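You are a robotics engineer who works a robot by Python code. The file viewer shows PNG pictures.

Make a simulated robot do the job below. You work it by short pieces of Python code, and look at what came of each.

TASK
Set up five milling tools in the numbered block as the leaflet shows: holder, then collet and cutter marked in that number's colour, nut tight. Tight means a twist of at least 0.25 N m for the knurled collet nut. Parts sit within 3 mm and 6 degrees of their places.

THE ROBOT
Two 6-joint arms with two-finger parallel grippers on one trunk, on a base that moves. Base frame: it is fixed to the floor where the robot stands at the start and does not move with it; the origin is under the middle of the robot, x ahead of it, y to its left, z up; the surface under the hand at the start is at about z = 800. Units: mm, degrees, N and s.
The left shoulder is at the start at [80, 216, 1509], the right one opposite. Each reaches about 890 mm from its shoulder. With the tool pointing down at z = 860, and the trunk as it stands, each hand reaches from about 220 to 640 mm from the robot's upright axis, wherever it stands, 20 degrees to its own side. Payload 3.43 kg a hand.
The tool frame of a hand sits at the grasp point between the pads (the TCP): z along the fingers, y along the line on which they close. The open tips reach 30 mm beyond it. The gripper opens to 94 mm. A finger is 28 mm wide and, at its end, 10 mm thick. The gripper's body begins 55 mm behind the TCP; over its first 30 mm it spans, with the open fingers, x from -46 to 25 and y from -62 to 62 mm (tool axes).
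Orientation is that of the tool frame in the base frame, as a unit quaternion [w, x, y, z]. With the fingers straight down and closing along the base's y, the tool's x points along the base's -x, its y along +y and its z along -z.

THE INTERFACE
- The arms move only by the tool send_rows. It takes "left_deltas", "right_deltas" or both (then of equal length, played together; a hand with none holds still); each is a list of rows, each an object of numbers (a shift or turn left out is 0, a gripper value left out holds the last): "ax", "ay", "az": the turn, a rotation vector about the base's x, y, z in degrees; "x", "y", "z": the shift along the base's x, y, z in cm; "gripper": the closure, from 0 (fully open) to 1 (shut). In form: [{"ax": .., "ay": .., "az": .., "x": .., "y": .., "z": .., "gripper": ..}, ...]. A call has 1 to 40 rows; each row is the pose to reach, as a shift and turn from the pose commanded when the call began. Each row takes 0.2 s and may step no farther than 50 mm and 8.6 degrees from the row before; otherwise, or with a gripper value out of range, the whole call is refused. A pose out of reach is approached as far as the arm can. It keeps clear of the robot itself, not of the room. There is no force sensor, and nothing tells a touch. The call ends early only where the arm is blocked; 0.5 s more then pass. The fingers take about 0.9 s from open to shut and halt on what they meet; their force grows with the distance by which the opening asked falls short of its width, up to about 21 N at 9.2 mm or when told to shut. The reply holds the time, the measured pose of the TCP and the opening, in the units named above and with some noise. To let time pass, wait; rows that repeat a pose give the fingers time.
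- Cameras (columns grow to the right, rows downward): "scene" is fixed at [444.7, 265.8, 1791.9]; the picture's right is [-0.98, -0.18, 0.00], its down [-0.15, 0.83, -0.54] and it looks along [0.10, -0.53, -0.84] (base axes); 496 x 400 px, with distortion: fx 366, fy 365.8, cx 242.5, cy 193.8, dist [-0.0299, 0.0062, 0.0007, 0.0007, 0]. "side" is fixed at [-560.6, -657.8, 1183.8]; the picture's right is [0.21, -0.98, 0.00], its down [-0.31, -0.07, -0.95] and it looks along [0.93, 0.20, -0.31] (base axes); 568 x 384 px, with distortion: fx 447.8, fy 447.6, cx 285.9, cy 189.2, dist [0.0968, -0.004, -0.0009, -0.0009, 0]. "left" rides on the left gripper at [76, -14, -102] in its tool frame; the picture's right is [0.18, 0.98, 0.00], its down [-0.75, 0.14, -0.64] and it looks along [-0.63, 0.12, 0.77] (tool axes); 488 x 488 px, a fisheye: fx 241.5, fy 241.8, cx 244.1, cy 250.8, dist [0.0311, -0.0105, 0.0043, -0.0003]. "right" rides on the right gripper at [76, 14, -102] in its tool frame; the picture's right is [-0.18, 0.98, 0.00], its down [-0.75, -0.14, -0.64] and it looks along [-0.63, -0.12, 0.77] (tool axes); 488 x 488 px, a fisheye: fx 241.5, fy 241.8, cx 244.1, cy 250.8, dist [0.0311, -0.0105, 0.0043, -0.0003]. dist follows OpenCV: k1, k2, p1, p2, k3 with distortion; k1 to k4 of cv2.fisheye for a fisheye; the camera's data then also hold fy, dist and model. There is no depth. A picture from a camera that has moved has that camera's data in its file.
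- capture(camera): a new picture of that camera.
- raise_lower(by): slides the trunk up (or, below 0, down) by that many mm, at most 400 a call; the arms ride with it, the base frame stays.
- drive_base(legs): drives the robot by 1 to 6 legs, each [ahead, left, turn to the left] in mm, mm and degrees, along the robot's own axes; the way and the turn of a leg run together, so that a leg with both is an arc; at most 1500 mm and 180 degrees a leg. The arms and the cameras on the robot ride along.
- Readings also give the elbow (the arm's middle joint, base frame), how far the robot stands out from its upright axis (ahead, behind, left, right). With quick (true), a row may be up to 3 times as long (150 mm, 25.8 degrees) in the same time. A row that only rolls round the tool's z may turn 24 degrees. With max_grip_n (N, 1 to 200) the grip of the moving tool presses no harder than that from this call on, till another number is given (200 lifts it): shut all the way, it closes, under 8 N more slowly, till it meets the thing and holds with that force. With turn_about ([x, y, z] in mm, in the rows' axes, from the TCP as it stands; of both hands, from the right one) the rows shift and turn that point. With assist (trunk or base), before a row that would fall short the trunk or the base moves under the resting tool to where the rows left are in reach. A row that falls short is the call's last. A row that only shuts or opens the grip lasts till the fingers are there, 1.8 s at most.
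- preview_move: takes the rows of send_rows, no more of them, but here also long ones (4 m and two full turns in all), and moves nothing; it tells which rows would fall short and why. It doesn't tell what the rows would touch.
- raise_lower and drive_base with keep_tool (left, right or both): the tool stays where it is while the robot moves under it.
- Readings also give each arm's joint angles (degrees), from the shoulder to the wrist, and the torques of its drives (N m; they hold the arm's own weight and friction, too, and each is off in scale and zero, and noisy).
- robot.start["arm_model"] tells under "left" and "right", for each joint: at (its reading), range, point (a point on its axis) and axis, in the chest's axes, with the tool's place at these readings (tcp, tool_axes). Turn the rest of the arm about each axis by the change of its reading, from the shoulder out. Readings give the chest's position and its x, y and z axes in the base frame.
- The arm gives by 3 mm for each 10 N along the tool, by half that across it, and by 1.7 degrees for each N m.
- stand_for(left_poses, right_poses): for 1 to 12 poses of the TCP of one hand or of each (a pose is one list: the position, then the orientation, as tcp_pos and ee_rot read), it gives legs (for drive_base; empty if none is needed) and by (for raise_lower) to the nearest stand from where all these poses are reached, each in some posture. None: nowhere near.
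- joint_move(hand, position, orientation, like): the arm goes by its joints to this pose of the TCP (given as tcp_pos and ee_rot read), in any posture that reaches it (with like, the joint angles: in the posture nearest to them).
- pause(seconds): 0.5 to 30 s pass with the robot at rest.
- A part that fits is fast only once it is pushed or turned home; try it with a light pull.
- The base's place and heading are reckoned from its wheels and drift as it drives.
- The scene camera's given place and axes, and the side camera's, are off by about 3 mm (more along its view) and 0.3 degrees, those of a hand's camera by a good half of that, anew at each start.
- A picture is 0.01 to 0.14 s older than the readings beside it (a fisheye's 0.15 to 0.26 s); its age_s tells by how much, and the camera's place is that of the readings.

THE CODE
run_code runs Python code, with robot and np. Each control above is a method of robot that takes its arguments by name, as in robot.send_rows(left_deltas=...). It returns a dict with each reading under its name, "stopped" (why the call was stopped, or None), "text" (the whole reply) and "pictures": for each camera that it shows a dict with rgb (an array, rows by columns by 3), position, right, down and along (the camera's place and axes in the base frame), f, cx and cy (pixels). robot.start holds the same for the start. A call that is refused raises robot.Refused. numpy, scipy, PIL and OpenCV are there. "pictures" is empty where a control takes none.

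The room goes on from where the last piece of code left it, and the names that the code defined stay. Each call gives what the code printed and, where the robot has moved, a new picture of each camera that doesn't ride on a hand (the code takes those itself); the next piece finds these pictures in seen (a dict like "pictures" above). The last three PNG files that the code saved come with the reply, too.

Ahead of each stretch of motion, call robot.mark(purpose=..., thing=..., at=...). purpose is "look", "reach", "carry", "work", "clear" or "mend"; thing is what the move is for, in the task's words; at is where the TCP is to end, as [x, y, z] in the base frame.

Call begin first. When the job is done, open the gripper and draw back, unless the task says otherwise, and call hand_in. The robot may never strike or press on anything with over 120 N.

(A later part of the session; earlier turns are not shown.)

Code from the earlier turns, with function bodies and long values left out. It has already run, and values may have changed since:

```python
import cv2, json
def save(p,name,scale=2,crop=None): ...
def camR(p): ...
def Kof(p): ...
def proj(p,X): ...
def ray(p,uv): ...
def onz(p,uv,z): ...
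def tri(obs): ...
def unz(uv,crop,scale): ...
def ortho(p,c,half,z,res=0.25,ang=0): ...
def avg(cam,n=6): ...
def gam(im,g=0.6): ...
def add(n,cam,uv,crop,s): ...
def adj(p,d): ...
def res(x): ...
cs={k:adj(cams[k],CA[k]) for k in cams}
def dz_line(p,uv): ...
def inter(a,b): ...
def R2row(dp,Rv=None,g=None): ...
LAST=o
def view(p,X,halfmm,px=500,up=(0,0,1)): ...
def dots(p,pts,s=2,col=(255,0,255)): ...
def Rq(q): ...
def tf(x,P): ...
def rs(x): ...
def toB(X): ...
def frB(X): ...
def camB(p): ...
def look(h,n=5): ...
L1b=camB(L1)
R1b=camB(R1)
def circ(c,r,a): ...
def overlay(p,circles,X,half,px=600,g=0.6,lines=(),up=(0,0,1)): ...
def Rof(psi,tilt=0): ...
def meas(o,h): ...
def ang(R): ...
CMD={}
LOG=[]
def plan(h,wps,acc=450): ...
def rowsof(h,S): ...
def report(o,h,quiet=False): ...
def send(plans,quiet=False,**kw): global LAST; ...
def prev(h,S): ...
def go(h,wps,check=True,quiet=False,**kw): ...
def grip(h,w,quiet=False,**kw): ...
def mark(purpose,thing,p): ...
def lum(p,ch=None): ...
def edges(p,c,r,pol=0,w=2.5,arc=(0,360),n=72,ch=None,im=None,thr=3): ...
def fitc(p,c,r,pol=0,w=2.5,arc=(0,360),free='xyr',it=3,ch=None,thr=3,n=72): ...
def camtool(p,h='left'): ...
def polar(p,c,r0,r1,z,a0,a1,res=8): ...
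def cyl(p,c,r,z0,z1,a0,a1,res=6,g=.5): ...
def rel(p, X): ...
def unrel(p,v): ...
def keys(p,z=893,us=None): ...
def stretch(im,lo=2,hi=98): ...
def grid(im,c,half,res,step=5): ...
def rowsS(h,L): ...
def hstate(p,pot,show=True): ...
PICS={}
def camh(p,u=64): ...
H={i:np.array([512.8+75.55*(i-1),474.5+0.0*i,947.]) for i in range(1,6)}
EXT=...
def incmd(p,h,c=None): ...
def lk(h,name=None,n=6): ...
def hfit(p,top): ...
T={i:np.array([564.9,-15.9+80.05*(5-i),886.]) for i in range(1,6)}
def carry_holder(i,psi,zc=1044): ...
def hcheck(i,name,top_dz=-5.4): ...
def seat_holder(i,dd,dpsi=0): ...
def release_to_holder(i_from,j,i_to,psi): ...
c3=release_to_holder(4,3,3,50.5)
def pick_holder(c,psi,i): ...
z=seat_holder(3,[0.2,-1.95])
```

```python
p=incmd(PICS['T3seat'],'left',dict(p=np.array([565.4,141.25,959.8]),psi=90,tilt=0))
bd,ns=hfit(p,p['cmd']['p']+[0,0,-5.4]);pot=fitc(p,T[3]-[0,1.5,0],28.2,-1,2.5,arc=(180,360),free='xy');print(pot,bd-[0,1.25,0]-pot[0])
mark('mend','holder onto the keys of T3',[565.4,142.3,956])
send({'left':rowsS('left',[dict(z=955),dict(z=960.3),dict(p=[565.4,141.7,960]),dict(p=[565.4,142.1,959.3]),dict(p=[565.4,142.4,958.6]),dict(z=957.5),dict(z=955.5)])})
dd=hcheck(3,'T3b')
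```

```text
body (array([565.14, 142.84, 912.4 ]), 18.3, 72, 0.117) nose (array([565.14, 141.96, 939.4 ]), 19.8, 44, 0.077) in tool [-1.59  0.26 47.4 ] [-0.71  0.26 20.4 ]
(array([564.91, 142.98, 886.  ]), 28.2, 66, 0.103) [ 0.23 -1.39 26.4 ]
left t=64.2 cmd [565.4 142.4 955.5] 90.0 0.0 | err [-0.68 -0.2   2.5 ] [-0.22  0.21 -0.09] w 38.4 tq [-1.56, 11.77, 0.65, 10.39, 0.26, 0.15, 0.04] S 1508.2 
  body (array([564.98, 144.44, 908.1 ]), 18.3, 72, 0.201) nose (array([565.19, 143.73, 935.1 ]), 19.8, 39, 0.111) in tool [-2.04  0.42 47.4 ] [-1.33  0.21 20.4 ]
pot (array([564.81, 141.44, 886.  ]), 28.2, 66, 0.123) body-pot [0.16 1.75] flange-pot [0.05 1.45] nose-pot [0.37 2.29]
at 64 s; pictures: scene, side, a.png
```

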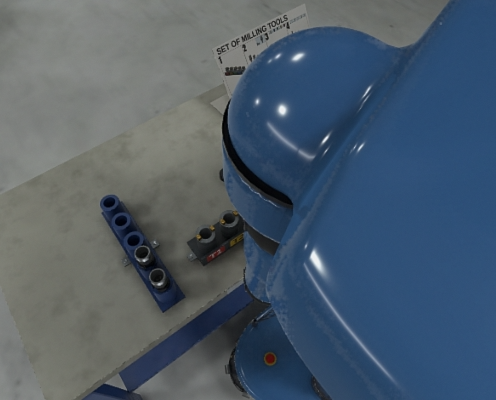

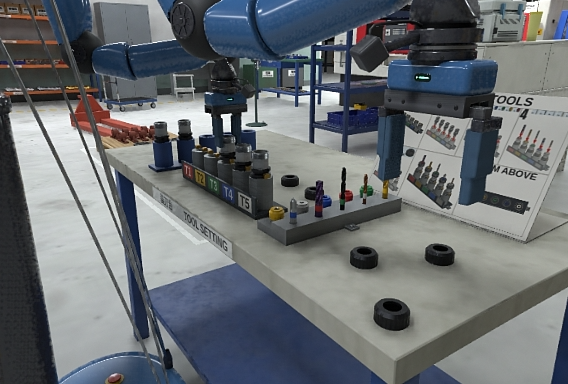

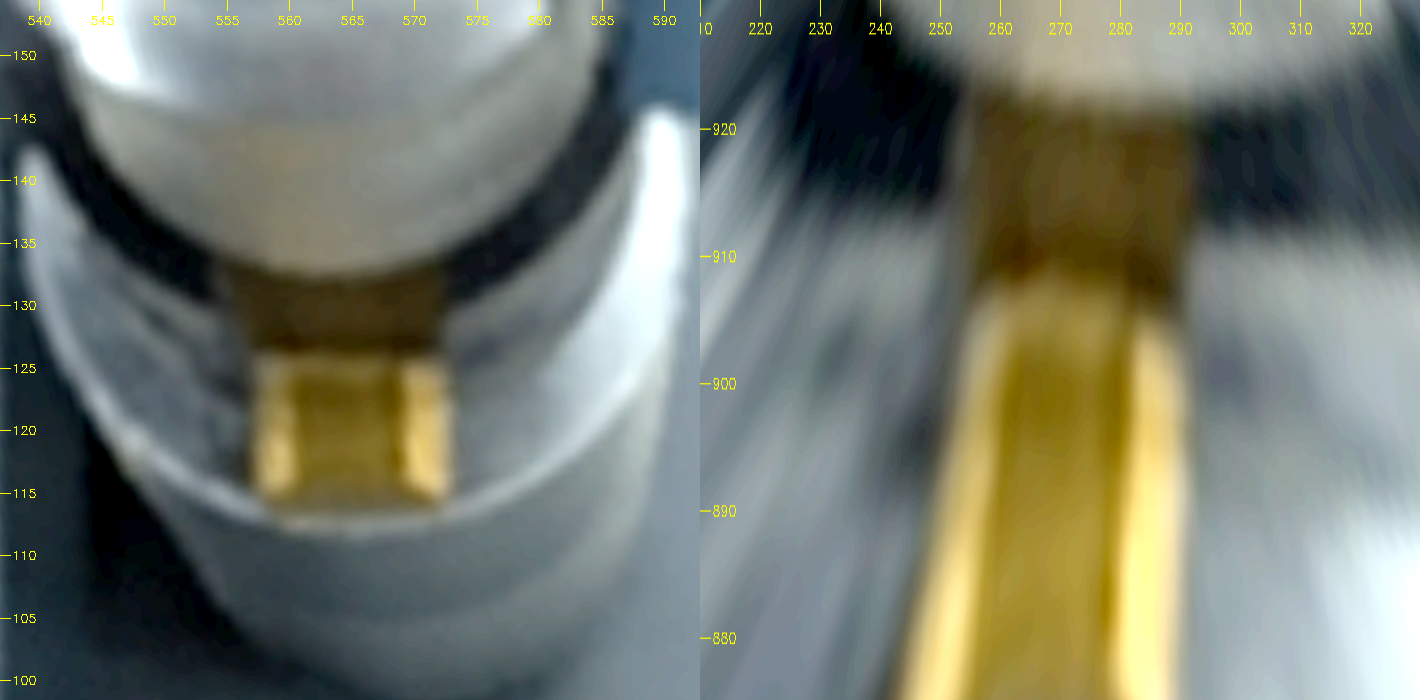

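```python
mark('carry','holder into T3',[565.3,142.0,948.5])
go('left',[dict(p=[565.3,142.0,948.5],v=25)])
z=LOG[-1][2][2];dd=hcheck(3,'T3seat2')
if z<954:
    import shutil;shutil.copy('a.png','b.png')
    c2=release_to_holder(3,2,2,-21)
```

```text
left t=64.9 cmd [565.3 142.  948.5] 90.0 0.0 | err [-0.69  1.2   2.7 ] [-0.22  0.32 -0.14] w 38.4 tq [-1.25, 11.47, 0.48, 11.14, 0.32, 0.41, -0.08] S 1508.2 
  body (array([564.79, 144.02, 901.1 ]), 18.3, 72, 0.112) nose (array([565.06, 143.34, 928.1 ]), 19.8, 41, 0.093) in tool [-2.02  0.51 47.4 ] [-1.34  0.24 20.4 ]
pot (array([564.87, 141.86, 886.  ]), 28.2, 69, 0.193) body-pot [-0.08  0.91] flange-pot [-0.23  0.59] nose-pot [0.2  1.48]
left t=70.9 cmd [588.85 473.2  992.  ] -21.0 0.0 | err [-0.13  0.54  1.7 ] [ 0.05 -0.03  0.26] w 66.2 tq [-0.96, 8.15, 0.39, 8.04, 0.33, 0.12, -0.04] S 1508.2 
(array([586.58, 473.21, 944.84]), 16.35, 72, 0.099)
at 71 s; pictures: scene, side, b.png, a.png
```

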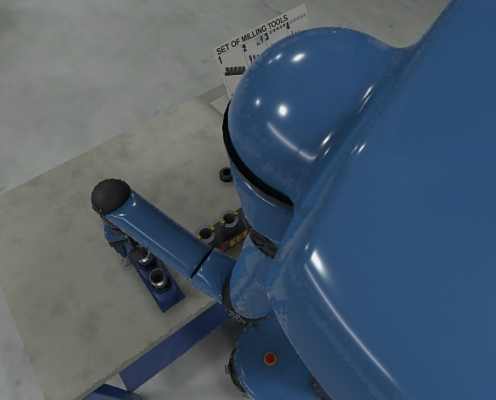

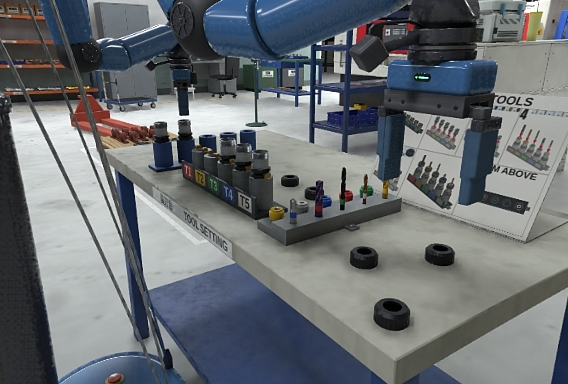

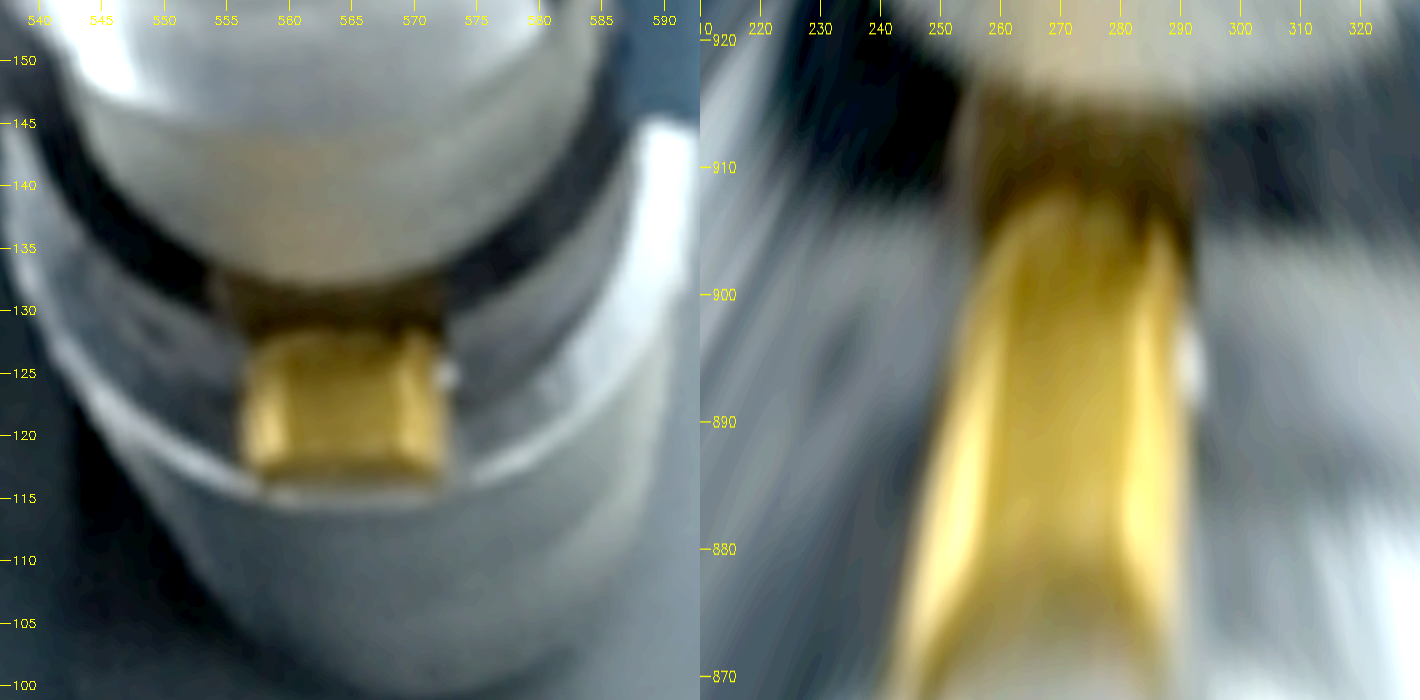

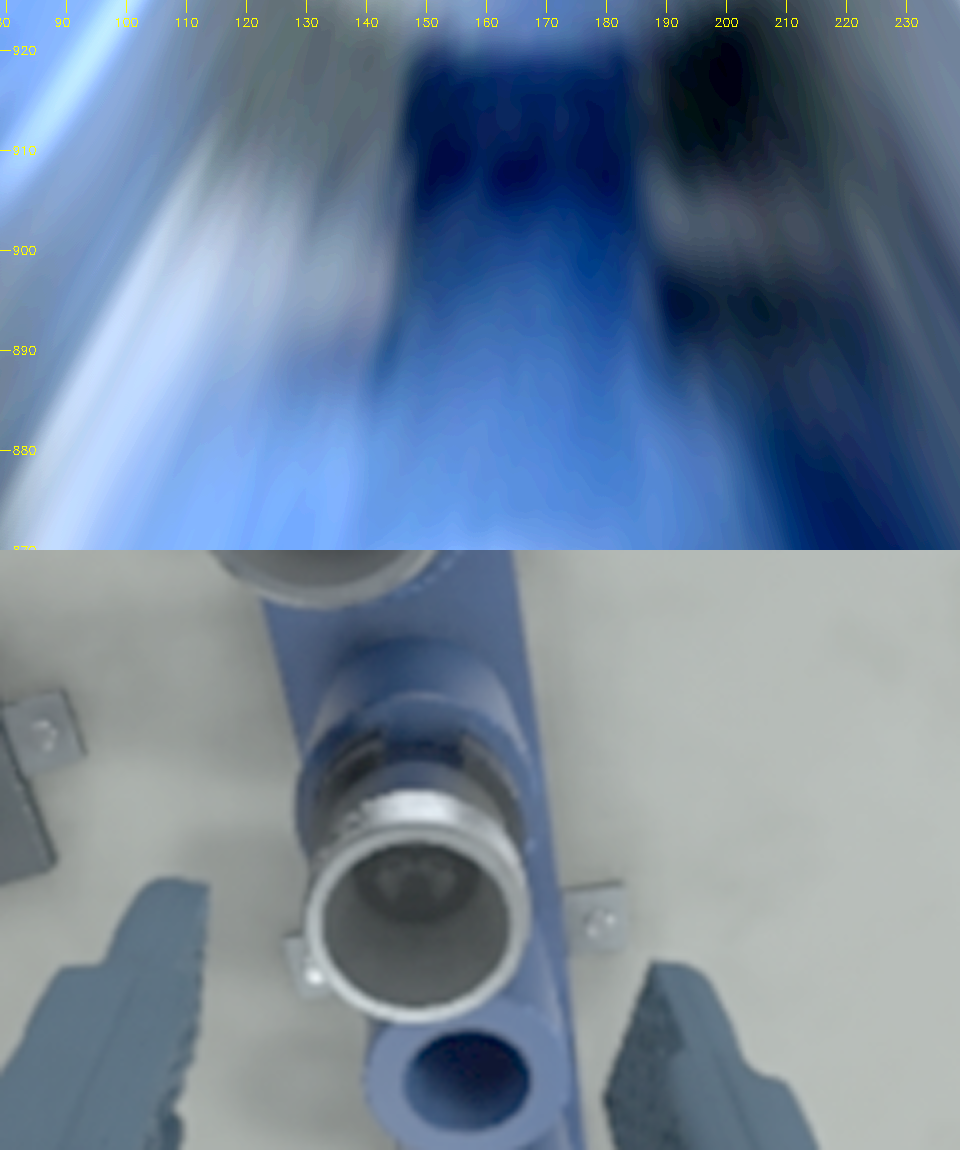

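```python
def lkz(h,name=None,n=8):
    p=look(h,n);c=dict(CMD[h]);R_=Rof(c['psi'],c['tilt'])
    z=0.5*(toB(LAST[h+'_tcp_pos'])[2]+(p['position']-R_@EXT[h]['t'])[2]);c['p']=np.r_[c['p'][:2],z]
    q=incmd(p,h,c);PICS[name or f'p{len(PICS)}']=q;return q
def hcheck(i,name,top_dz=-5.9):
    p=lkz('left',name,8);c=p['cmd'];psi=c['psi'];top=c['p']+[0,0,top_dz];print('z',c['p'][2])
    bd,ns=hfit(p,top);xt=Rof(psi)[:,0]
    pot=fitc(p,T[i],28.2,-1,3,arc=(psi+90,psi+270),free='xy')
    if i>1 and psi<0: print('nb',fitc(p,T[i-1]+[0,0,2],17.3,1,3,free='xyz'))
    b=bd+1.25*xt;fl=b+(b-ns)*(15/27)
    print('pot',pot,'body-pot',(b-pot[0])[:2],'flange-pot',(fl-pot[0])[:2],'nose-pot',(ns-pot[0])[:2])
    cc=pot[0]+15*xt;z=top[2]-58
    save(np.hstack([grid(stretch(gam(ortho(p,cc,28,z,.08))),cc,28,.08),cv2.resize(stretch(cyl(p,np.r_[fl[:2],0],22.5,top[2]-75,top[2]-20,psi+120,psi+240)),(720,700))]),'a.png',1)
    return (pot[0]-fl)[:2]
def carry_holder(i,psi,zc=1044):
    g=CMD['left']['p'].copy();e=np.r_[T[i][:2],964.];p0=CMD['left']['psi']
    mark('carry',f'holder to T{i}',e)
    go('left',[dict(z=zc,r=12,v=150),dict(p=[g[0]+10,g[1]-70,zc],psi=p0+(psi-p0)*.25,r=50),dict(p=[e[0],e[1],zc-1],psi=psi,r=10),dict(z=975,v=110,r=2),dict(z=964,v=40)])
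pick_holder(c2,-14,2)
T[2]=np.array([564.6,222.9,886]);carry_holder(2,-89.3,1042)
dd=hcheck(2,'T2pre')
```

```text
left t=73.2 cmd [586.58 473.21 951.  ] -14.0 0.0 | err [0.52 0.78 1.3 ] [-0.27 -0.26 -0.01] w 38.1 tq [-1.87, 7.71, 0.4, 9.03, 0.43, 0.26, 0.01] S 1508.4 
left t=78.0 cmd [564.6 222.9 964. ] -89.3 0.0 | err [0.83 1.27 2.5 ] [ 0.16  0.1  -0.05] w 38.1 tq [-0.67, 8.58, 0.64, 10.6, 0.3, 0.1, -0.02] S 1508.9 
z 966.8
  body (array([564.75, 221.45, 918.9 ]), 18.3, 72, 0.104) nose (array([564.62, 222.78, 945.9 ]), 19.8, 61, 0.066) in tool [-1.45  0.14 47.9 ] [-0.12  0.02 20.9 ]
nb (array([564.65, 304.14, 889.38]), 17.3, 64, 0.016)
pot (array([564.41, 223.9 , 886.  ]), 28.2, 64, 0.177) body-pot [ 0.33 -1.21] flange-pot [ 0.39 -1.25] nose-pot [ 0.21 -1.12]
at 78 s; pictures: scene, side, a.png
```

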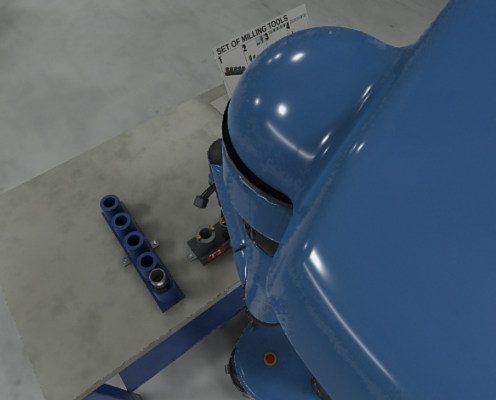

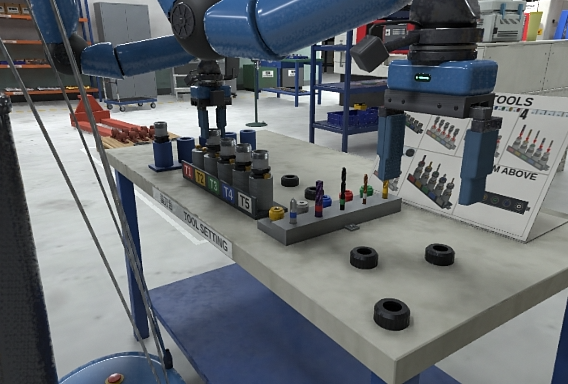

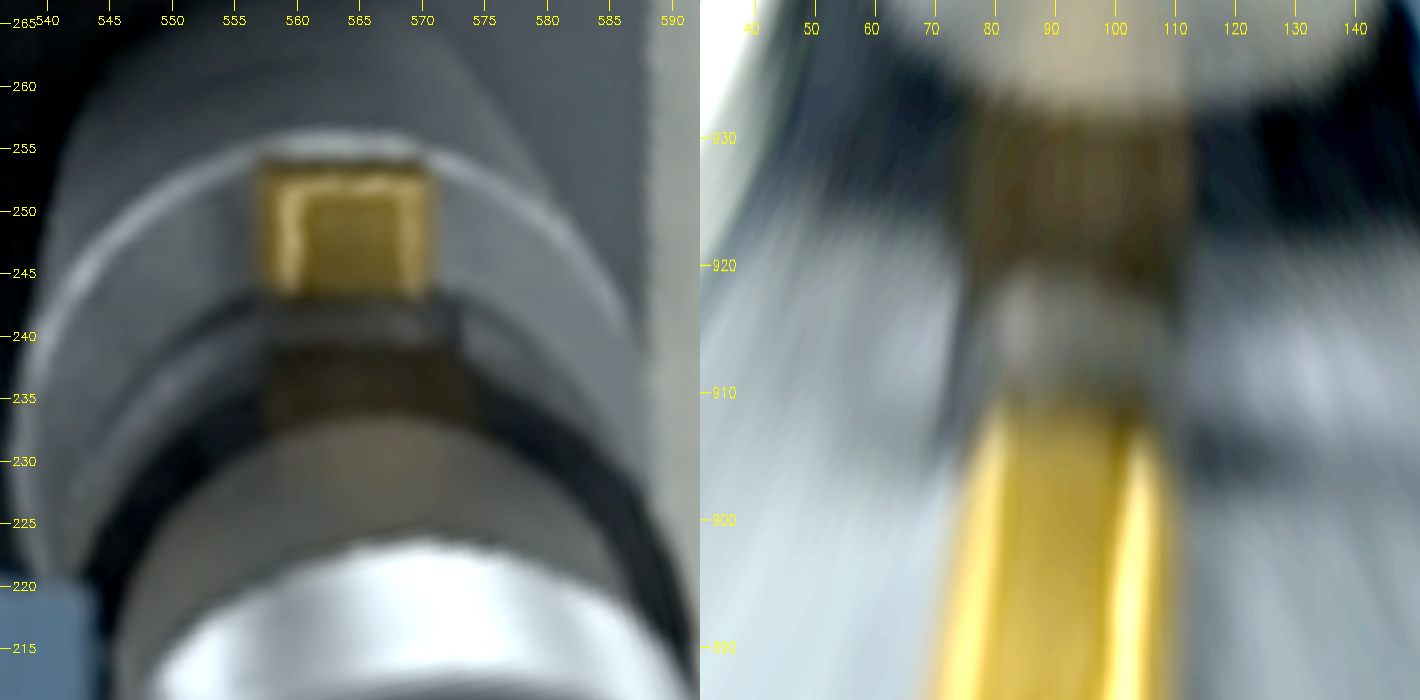

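```python
z=seat_holder(2,[-0.3,1.35],-0.8);print(z)
dd=hcheck(2,'T2seat')
if z<954:
    shutil.copy('a.png','b.png')
    c1=release_to_holder(2,1,1,-59)
```

```text
left t=79.4 cmd [564.3  224.25 949.  ] -90.1 0.0 | err [1.16 1.33 3.3 ] [-0.02  0.    0.  ] w 38.1 tq [-1.52, 7.04, 0.1, 8.79, 0.51, 0.16, -0.09] S 1509.0 
952.3
z 951.9499999999999
  body (array([564.42, 222.95, 904.05]), 18.3, 72, 0.108) nose (array([564.32, 224.07, 931.05]), 19.8, 61, 0.079) in tool [-1.3   0.12 47.9 ] [-0.18  0.02 20.9 ]
nb (array([564.12, 303.9 , 887.54]), 17.3, 63, 0.039)
pot (array([564.05, 223.86, 886.  ]), 28.2, 61, 0.08) body-pot [0.38 0.34] flange-pot [0.44 0.41] nose-pot [0.27 0.21]
left t=84.3 cmd [513.3 473.2 992. ] -59.0 0.0 | err [-0.19  0.79  0.3 ] [-0.12  0.11 -0.23] w 66.3 tq [-1.73, 5.25, 0.19, 8.51, 0.29, 0.11, -0.01] S 1508.9 
(array([510.65, 473.93, 946.34]), 16.35, 71, 0.008)
at 84 s; pictures: scene, side, b.png, a.png
```

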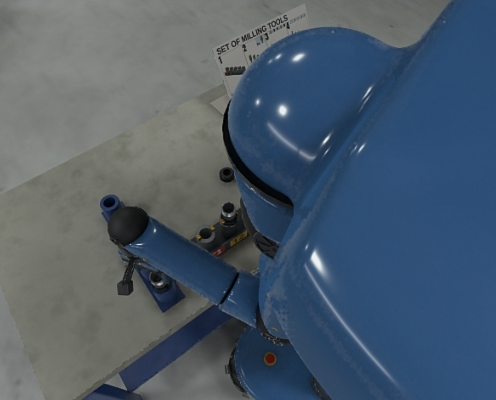

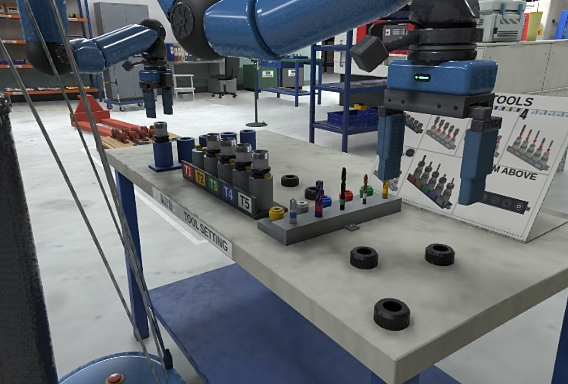

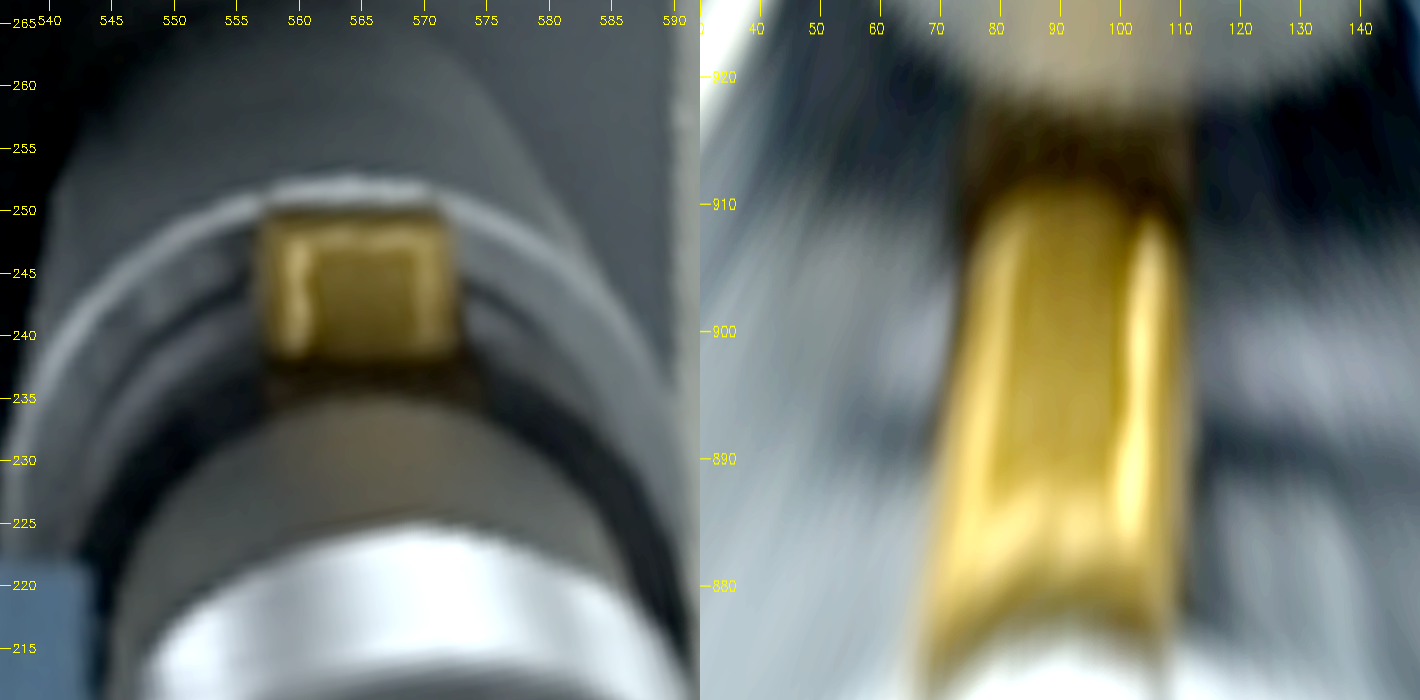

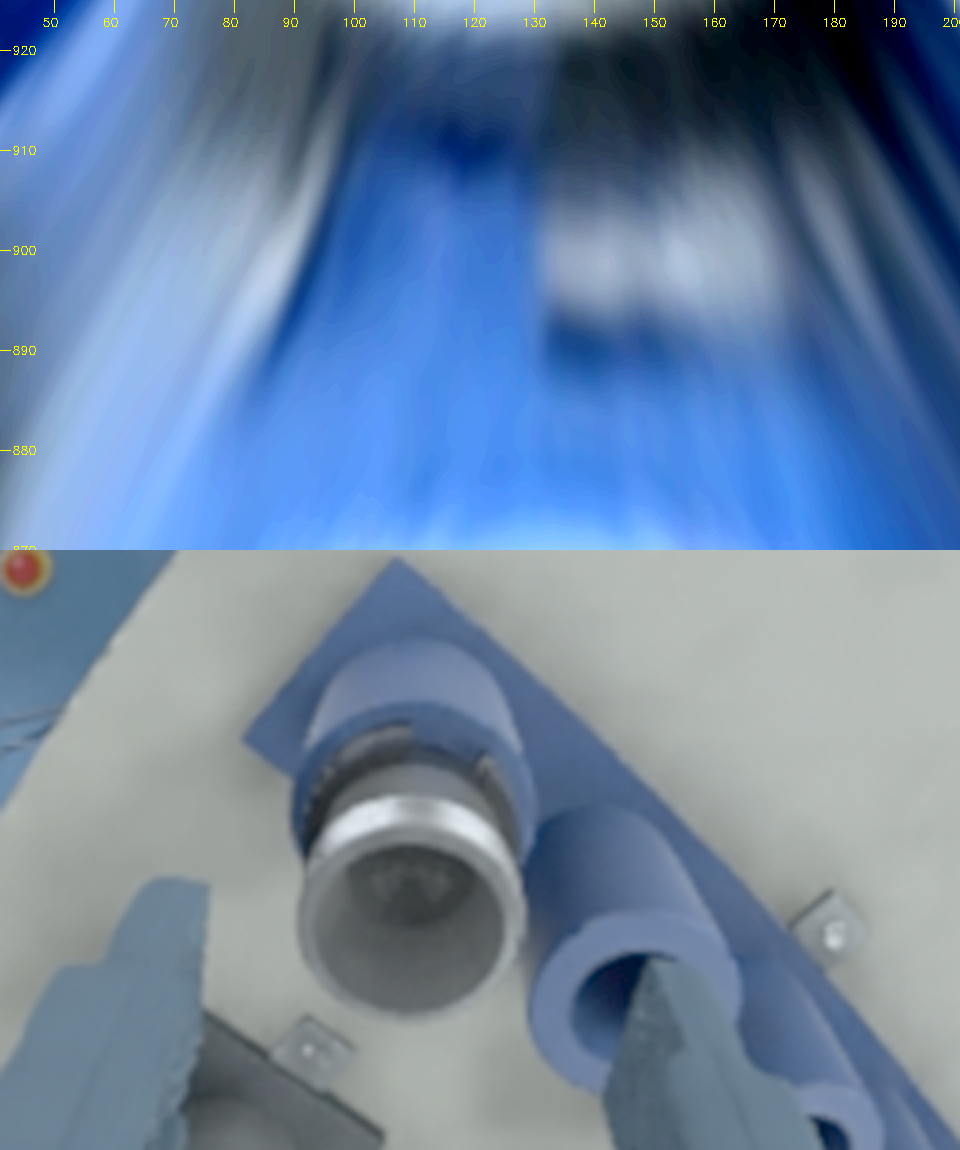

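```python
pick_holder(c1,-70.3,1)
T[1]=np.array([564.0,304.2,886]);g=CMD['left']['p'].copy();e=np.r_[T[1][:2],964.]
mark('carry','holder to T1',e)
go('left',[dict(z=1041,r=10,v=150),dict(p=[535,345,1042],psi=-85,r=40),dict(p=[e[0],e[1],1041],psi=-90,r=8),dict(z=975,v=110,r=2),dict(z=964,v=40)])
dd=hcheck(1,'T1pre')
```

```text
left t=86.8 cmd [510.65 473.93 951.  ] -70.3 0.0 | err [0.8  1.66 0.8 ] [ 0.1   0.07 -0.32] w 38.2 tq [-2.09, 5.02, 0.13, 8.02, 0.1, -0.11, 0.1] S 1508.9 
left t=91.0 cmd [564.  304.2 964. ] -90.0 0.0 | err [1.71 2.08 0.2 ] [-0.01 -0.05 -0.11] w 38.2 tq [-1.21, 7.25, 0.62, 10.92, 0.28, -0.02, 0.01] S 1508.9 
z 963.9
  body (array([564.34, 302.46, 916.  ]), 18.3, 72, 0.111) nose (array([564.17, 303.5 , 943.  ]), 19.8, 63, 0.08) in tool [-1.74  0.34 47.9 ] [-0.7   0.17 20.9 ]
pot (array([563.64, 303.22, 886.  ]), 28.2, 66, 0.133) body-pot [0.7  0.49] flange-pot [0.79 0.61] nose-pot [0.53 0.29]
at 91 s; pictures: scene, side, a.png
```

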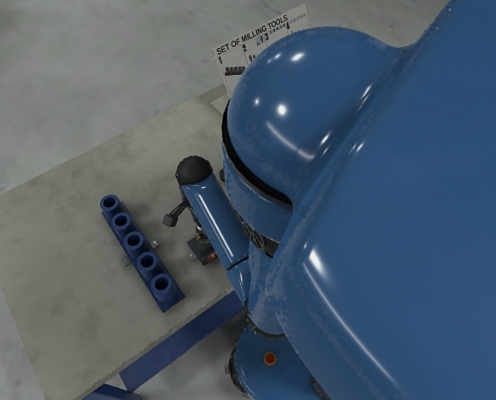

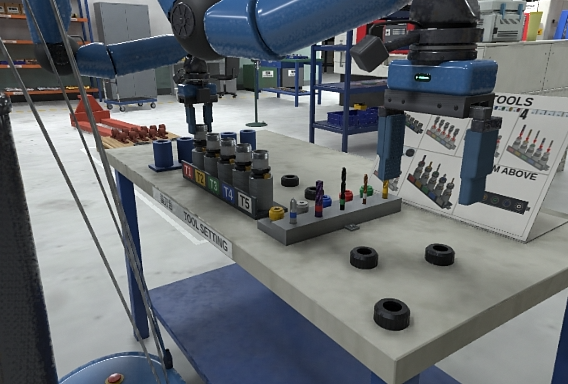

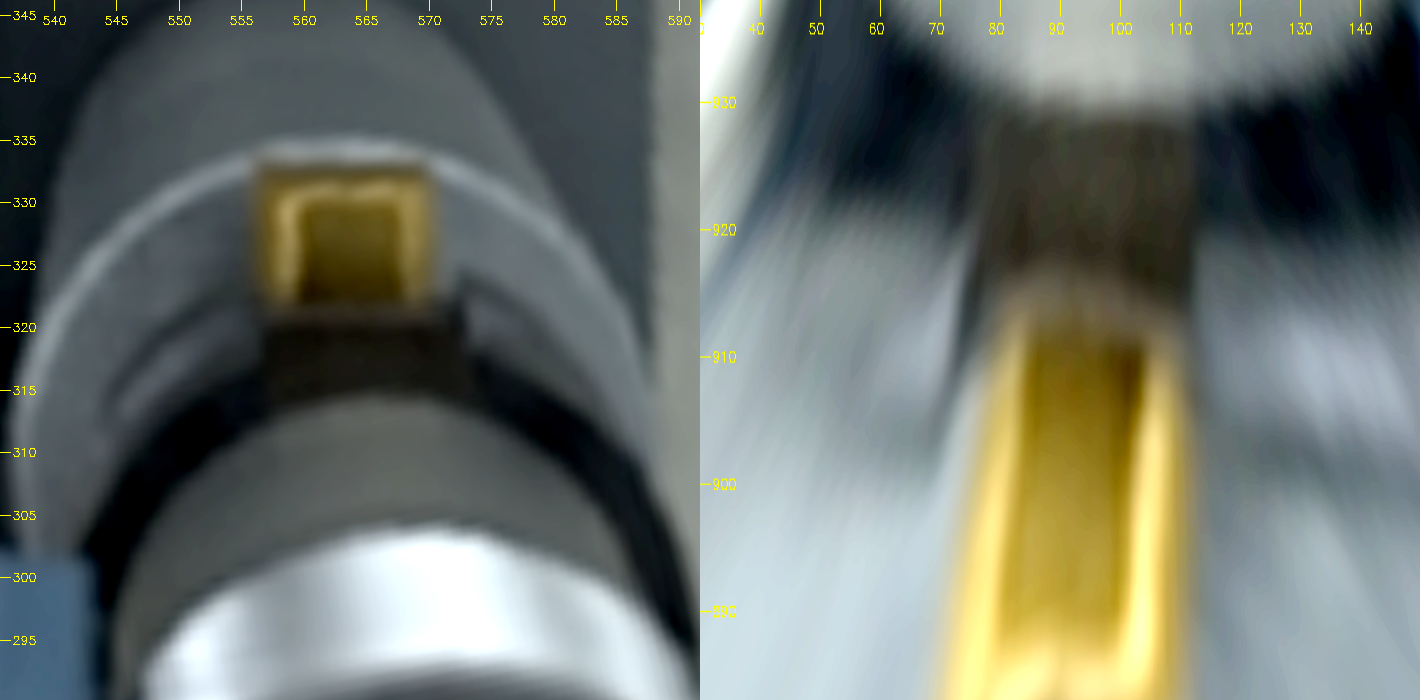

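```python
z=seat_holder(1,[-0.7,-0.7],-0.5);print(z)
dd=hcheck(1,'T1seat')
v=view(L1b,[664,-127,838],45,700);v2=view(camB(cs['r']) if False else R1b,[532,-127,838],45,700)
save(np.hstack([gam(v['rgb']),gam(v2['rgb'])]),'b.png',1)
```

```text
left t=92.4 cmd [563.3 303.5 949. ] -90.5 0.0 | err [0.19 1.92 8.7 ] [ 0.02 -0.06  0.15] w 37.9 tq [-2.37, 2.54, 0.31, 4.51, 0.8, 0.76, 0.05] S 1509.0 
957.7
z 958.0500000000001
  body (array([563.57, 300.81, 910.15]), 18.3, 72, 0.105) nose (array([563.57, 302.59, 937.15]), 19.8, 62, 0.089) in tool [-2.68  0.3  47.9 ] [-0.91  0.28 20.9 ]
pot (array([564.  , 303.45, 886.  ]), 28.2, 63, 0.131) body-pot [-0.41 -1.39] flange-pot [-0.41 -1.68] nose-pot [-0.43 -0.86]
at 92 s; pictures: scene, side, a.png, b.png
```

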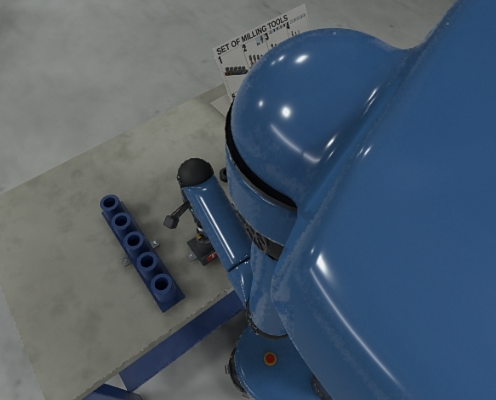

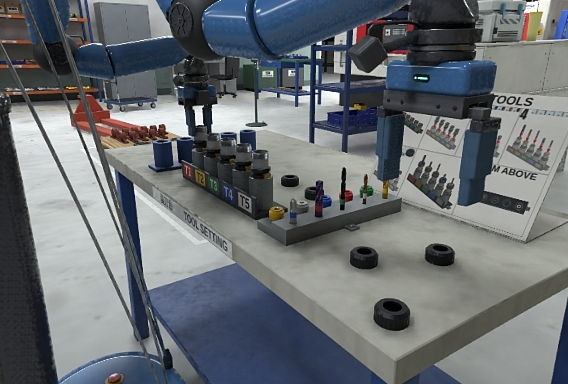

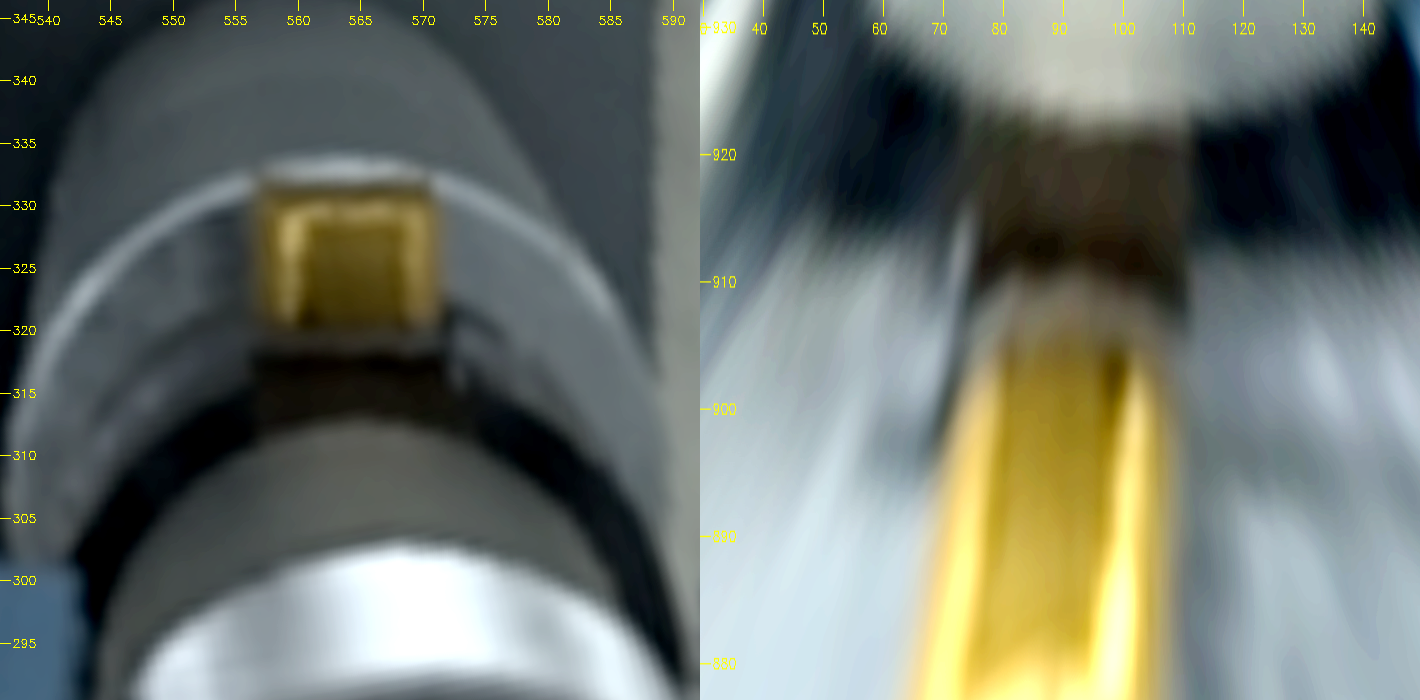

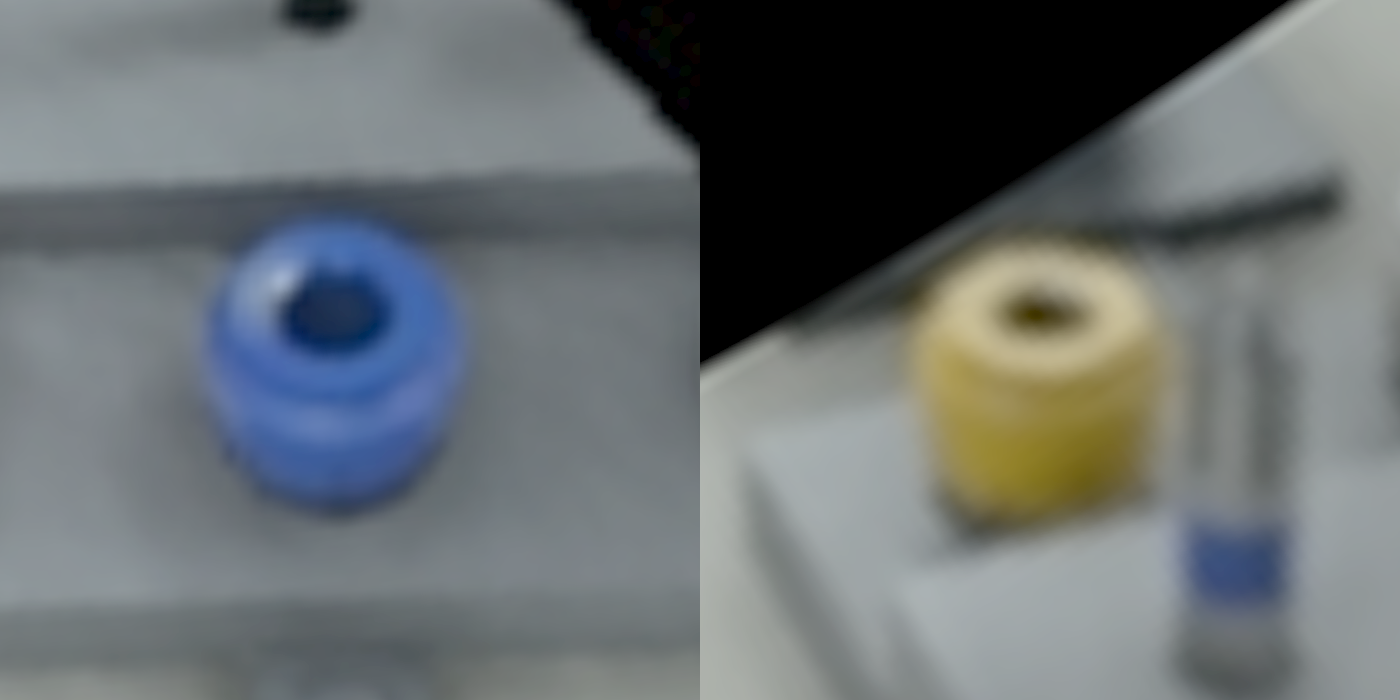

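```python
mark('mend','holder onto the keys of T1',[563.6,305.4,954])
send({'left':rowsS('left',[dict(z=955),dict(z=959.3),dict(p=[563.5,304.3,959.3]),dict(p=[563.6,304.9,958.6]),dict(p=[563.6,305.3,957.6]),dict(p=[563.6,305.5,956.5]),dict(z=954.5)])})
dd=hcheck(1,'T1b')
```

```text
left t=94.0 cmd [563.6 305.5 954.5] -90.5 0.0 | err [1.25 0.24 5.4 ] [ 0.02 -0.36  0.03] w 38.3 tq [-2.05, 6.03, 0.51, 8.29, 0.32, 0.35, 0.02] S 1508.1 
z 959.6000000000001
  body (array([564.05, 302.7 , 911.7 ]), 18.3, 72, 0.11) nose (array([564.02, 304.37, 938.7 ]), 19.8, 64, 0.114) in tool [-2.8   0.47 47.9 ] [-1.13  0.43 20.9 ]
pot (array([564.2 , 303.33, 886.  ]), 28.2, 62, 0.144) body-pot [-0.14  0.61] flange-pot [-0.12  0.38] nose-pot [-0.17  1.04]
at 94 s; pictures: scene, side, a.png
```

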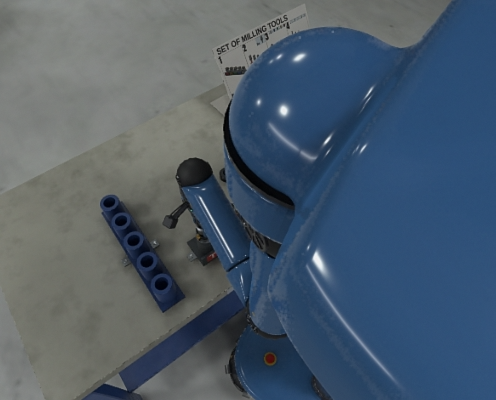

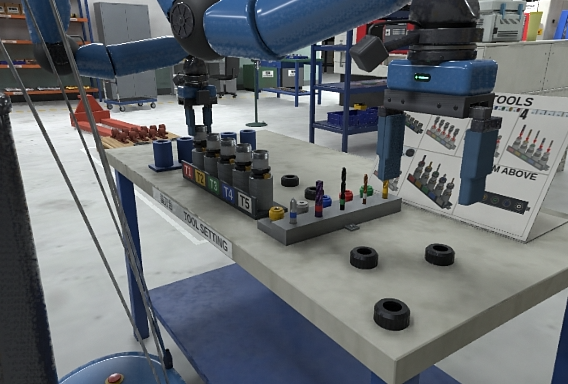

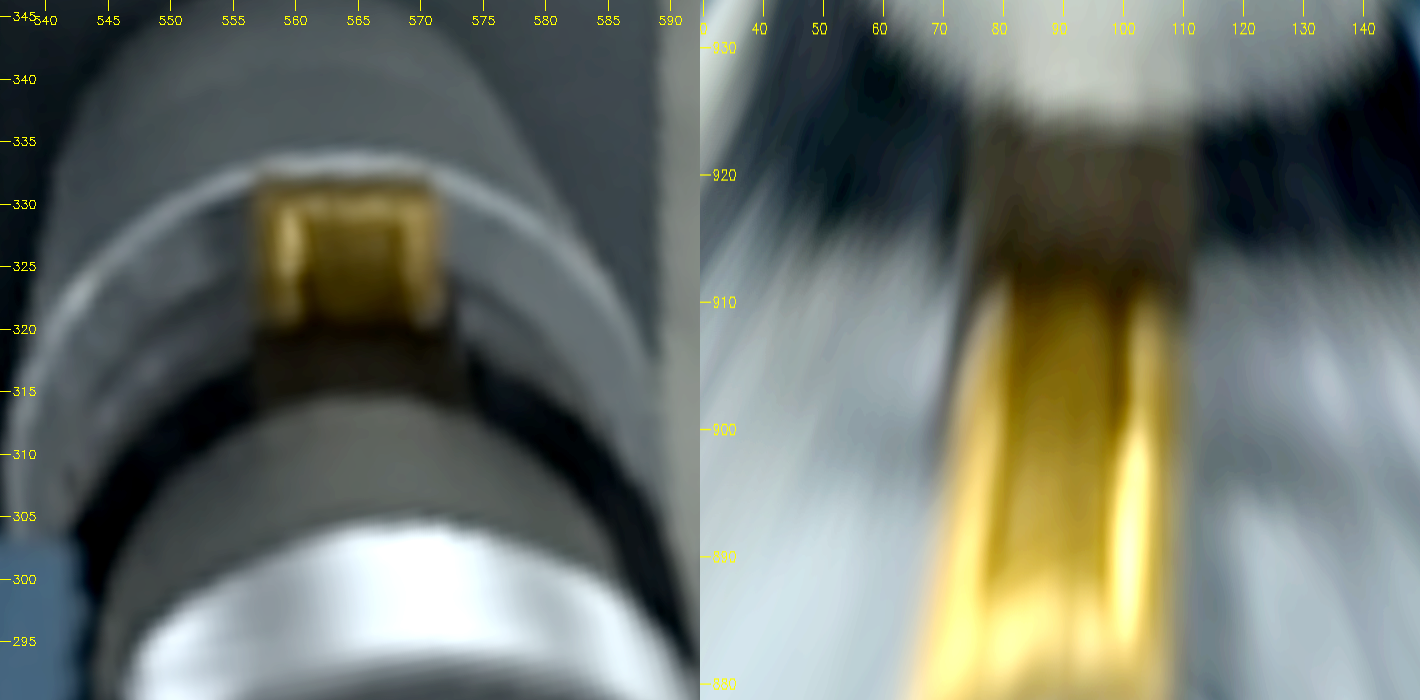

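```python
mark('mend','holder onto the keys of T1',[563.6,304.4,954])
send({'left':rowsS('left',[dict(z=957.8),dict(p=[563.6,305.1,957.8]),dict(p=[563.6,304.8,957.6]),dict(p=[563.6,304.5,957.2]),dict(p=[563.6,304.3,956.5]),dict(z=954.5)])})
dd=hcheck(1,'T1c')
```

```text
left t=95.7 cmd [563.6 304.3 954.5] -90.5 0.0 | err [ 0.77 -0.53  0.2 ] [-0.13 -0.15 -0.06] w 38.3 tq [-1.74, 7.04, 0.51, 10.98, 0.28, -0.02, 0.07] S 1508.9 
z 955.2
  body (array([564.05, 301.56, 907.3 ]), 18.3, 72, 0.114) nose (array([564.06, 303.16, 934.3 ]), 19.8, 64, 0.116) in tool [-2.73  0.48 47.9 ] [-1.13  0.47 20.9 ]
pot (array([563.87, 303.03, 886.  ]), 28.2, 63, 0.084) body-pot [ 0.2  -0.22] flange-pot [ 0.2  -0.41] nose-pot [0.19 0.13]
at 96 s; pictures: scene, side, a.png
```

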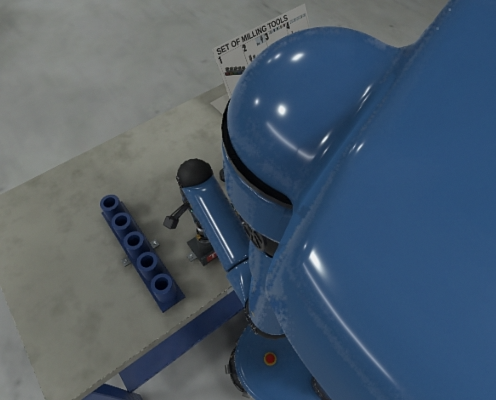

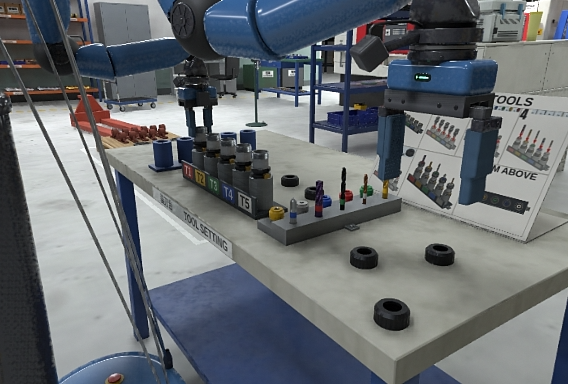

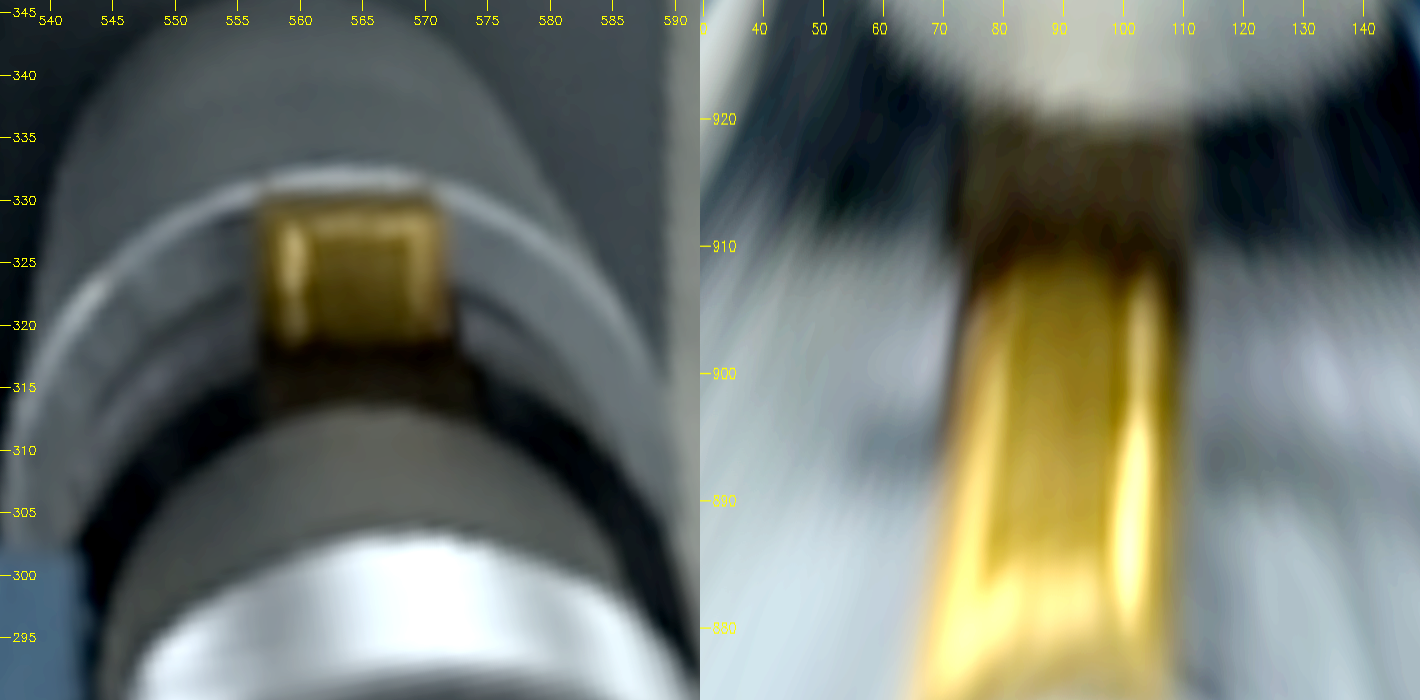

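```python
mark('carry','holder into T1',[563.5,304.3,947.5])
go('left',[dict(p=[563.5,304.3,947.5],v=25)])
assert LOG[-1][2][2]<953.5
mark('clear','holder in T1',[563.5,304.3,949])
send({'left':rowsS('left',[dict(dp=[0,0,1.5],w=50),dict(w=66),dict(),dict()])},quiet=True)
C={'red':730.8,'yellow':532.4,'green':796.2,'blue':664.8,'white':598.6}
C={k:np.array([v,-126.8,847.]) for k,v in C.items()}
SL=plan('left',[dict(z=1005,r=18),dict(p=[640,490,1025],psi=-50)])
SR=plan('right',[dict(p=[715,-135,1000],psi=0,w=52,r=45),dict(p=[730.8,-126.8,960],r=15),dict(z=900,v=120)])
print(prev('left',SL),prev('right',SR))
mark('reach','red collet',[730.8,-126.8,900])
send({'left':SL,'right':SR})
A=lk('right','Cred');print(camtool(A['rep']|{},'right') if False else (A['rep']['position']-A['position']))
save(gam(A['rgb']),'a.png',2)
c=C['red'];save(overlay(A,[(c,6),(c,13),(c-[0,0,10],16.5),(c-[0,0,25],14.5)],c-[0,0,10],30,800),'b.png',1)
S2=avg('side',10);save(gam(S2['rgb'][115:225,180:290],.7),'c.png',8)
```

```text
left t=96.4 cmd [563.5 304.3 947.5] -90.5 0.0 | err [1.39 0.38 1.7 ] [-0.13 -0.36  0.03] w 38.3 tq [-2.21, 6.88, 0.15, 8.95, 0.44, 0.15, -0.02] S 1509.0 
every row is in reach every row is in reach
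left t=102.1 cmd [ 640.  490. 1025.] -50.0 0.0 | err [1.83 1.98 0.4 ] [ 0.07 -0.08 -0.08] w 66.1 tq [-1.51, 11.26, 0.91, 8.62, 0.27, 0.07, -0.01] S 1509.3 
right t=102.1 cmd [ 730.8 -126.8  900. ] 0.0 0.0 | err [-0.69 -0.67 -1.4 ] [ 0.4  -0.21 -0.08] w 52.2 tq [0.09, 20.65, 0.5, 7.12, 0.02, 0.01, -0.02] S 1509.3 
[-1.34 -1.17 -0.6 ]
at 102 s; pictures: scene, side, a.png, b.png, c.png
```

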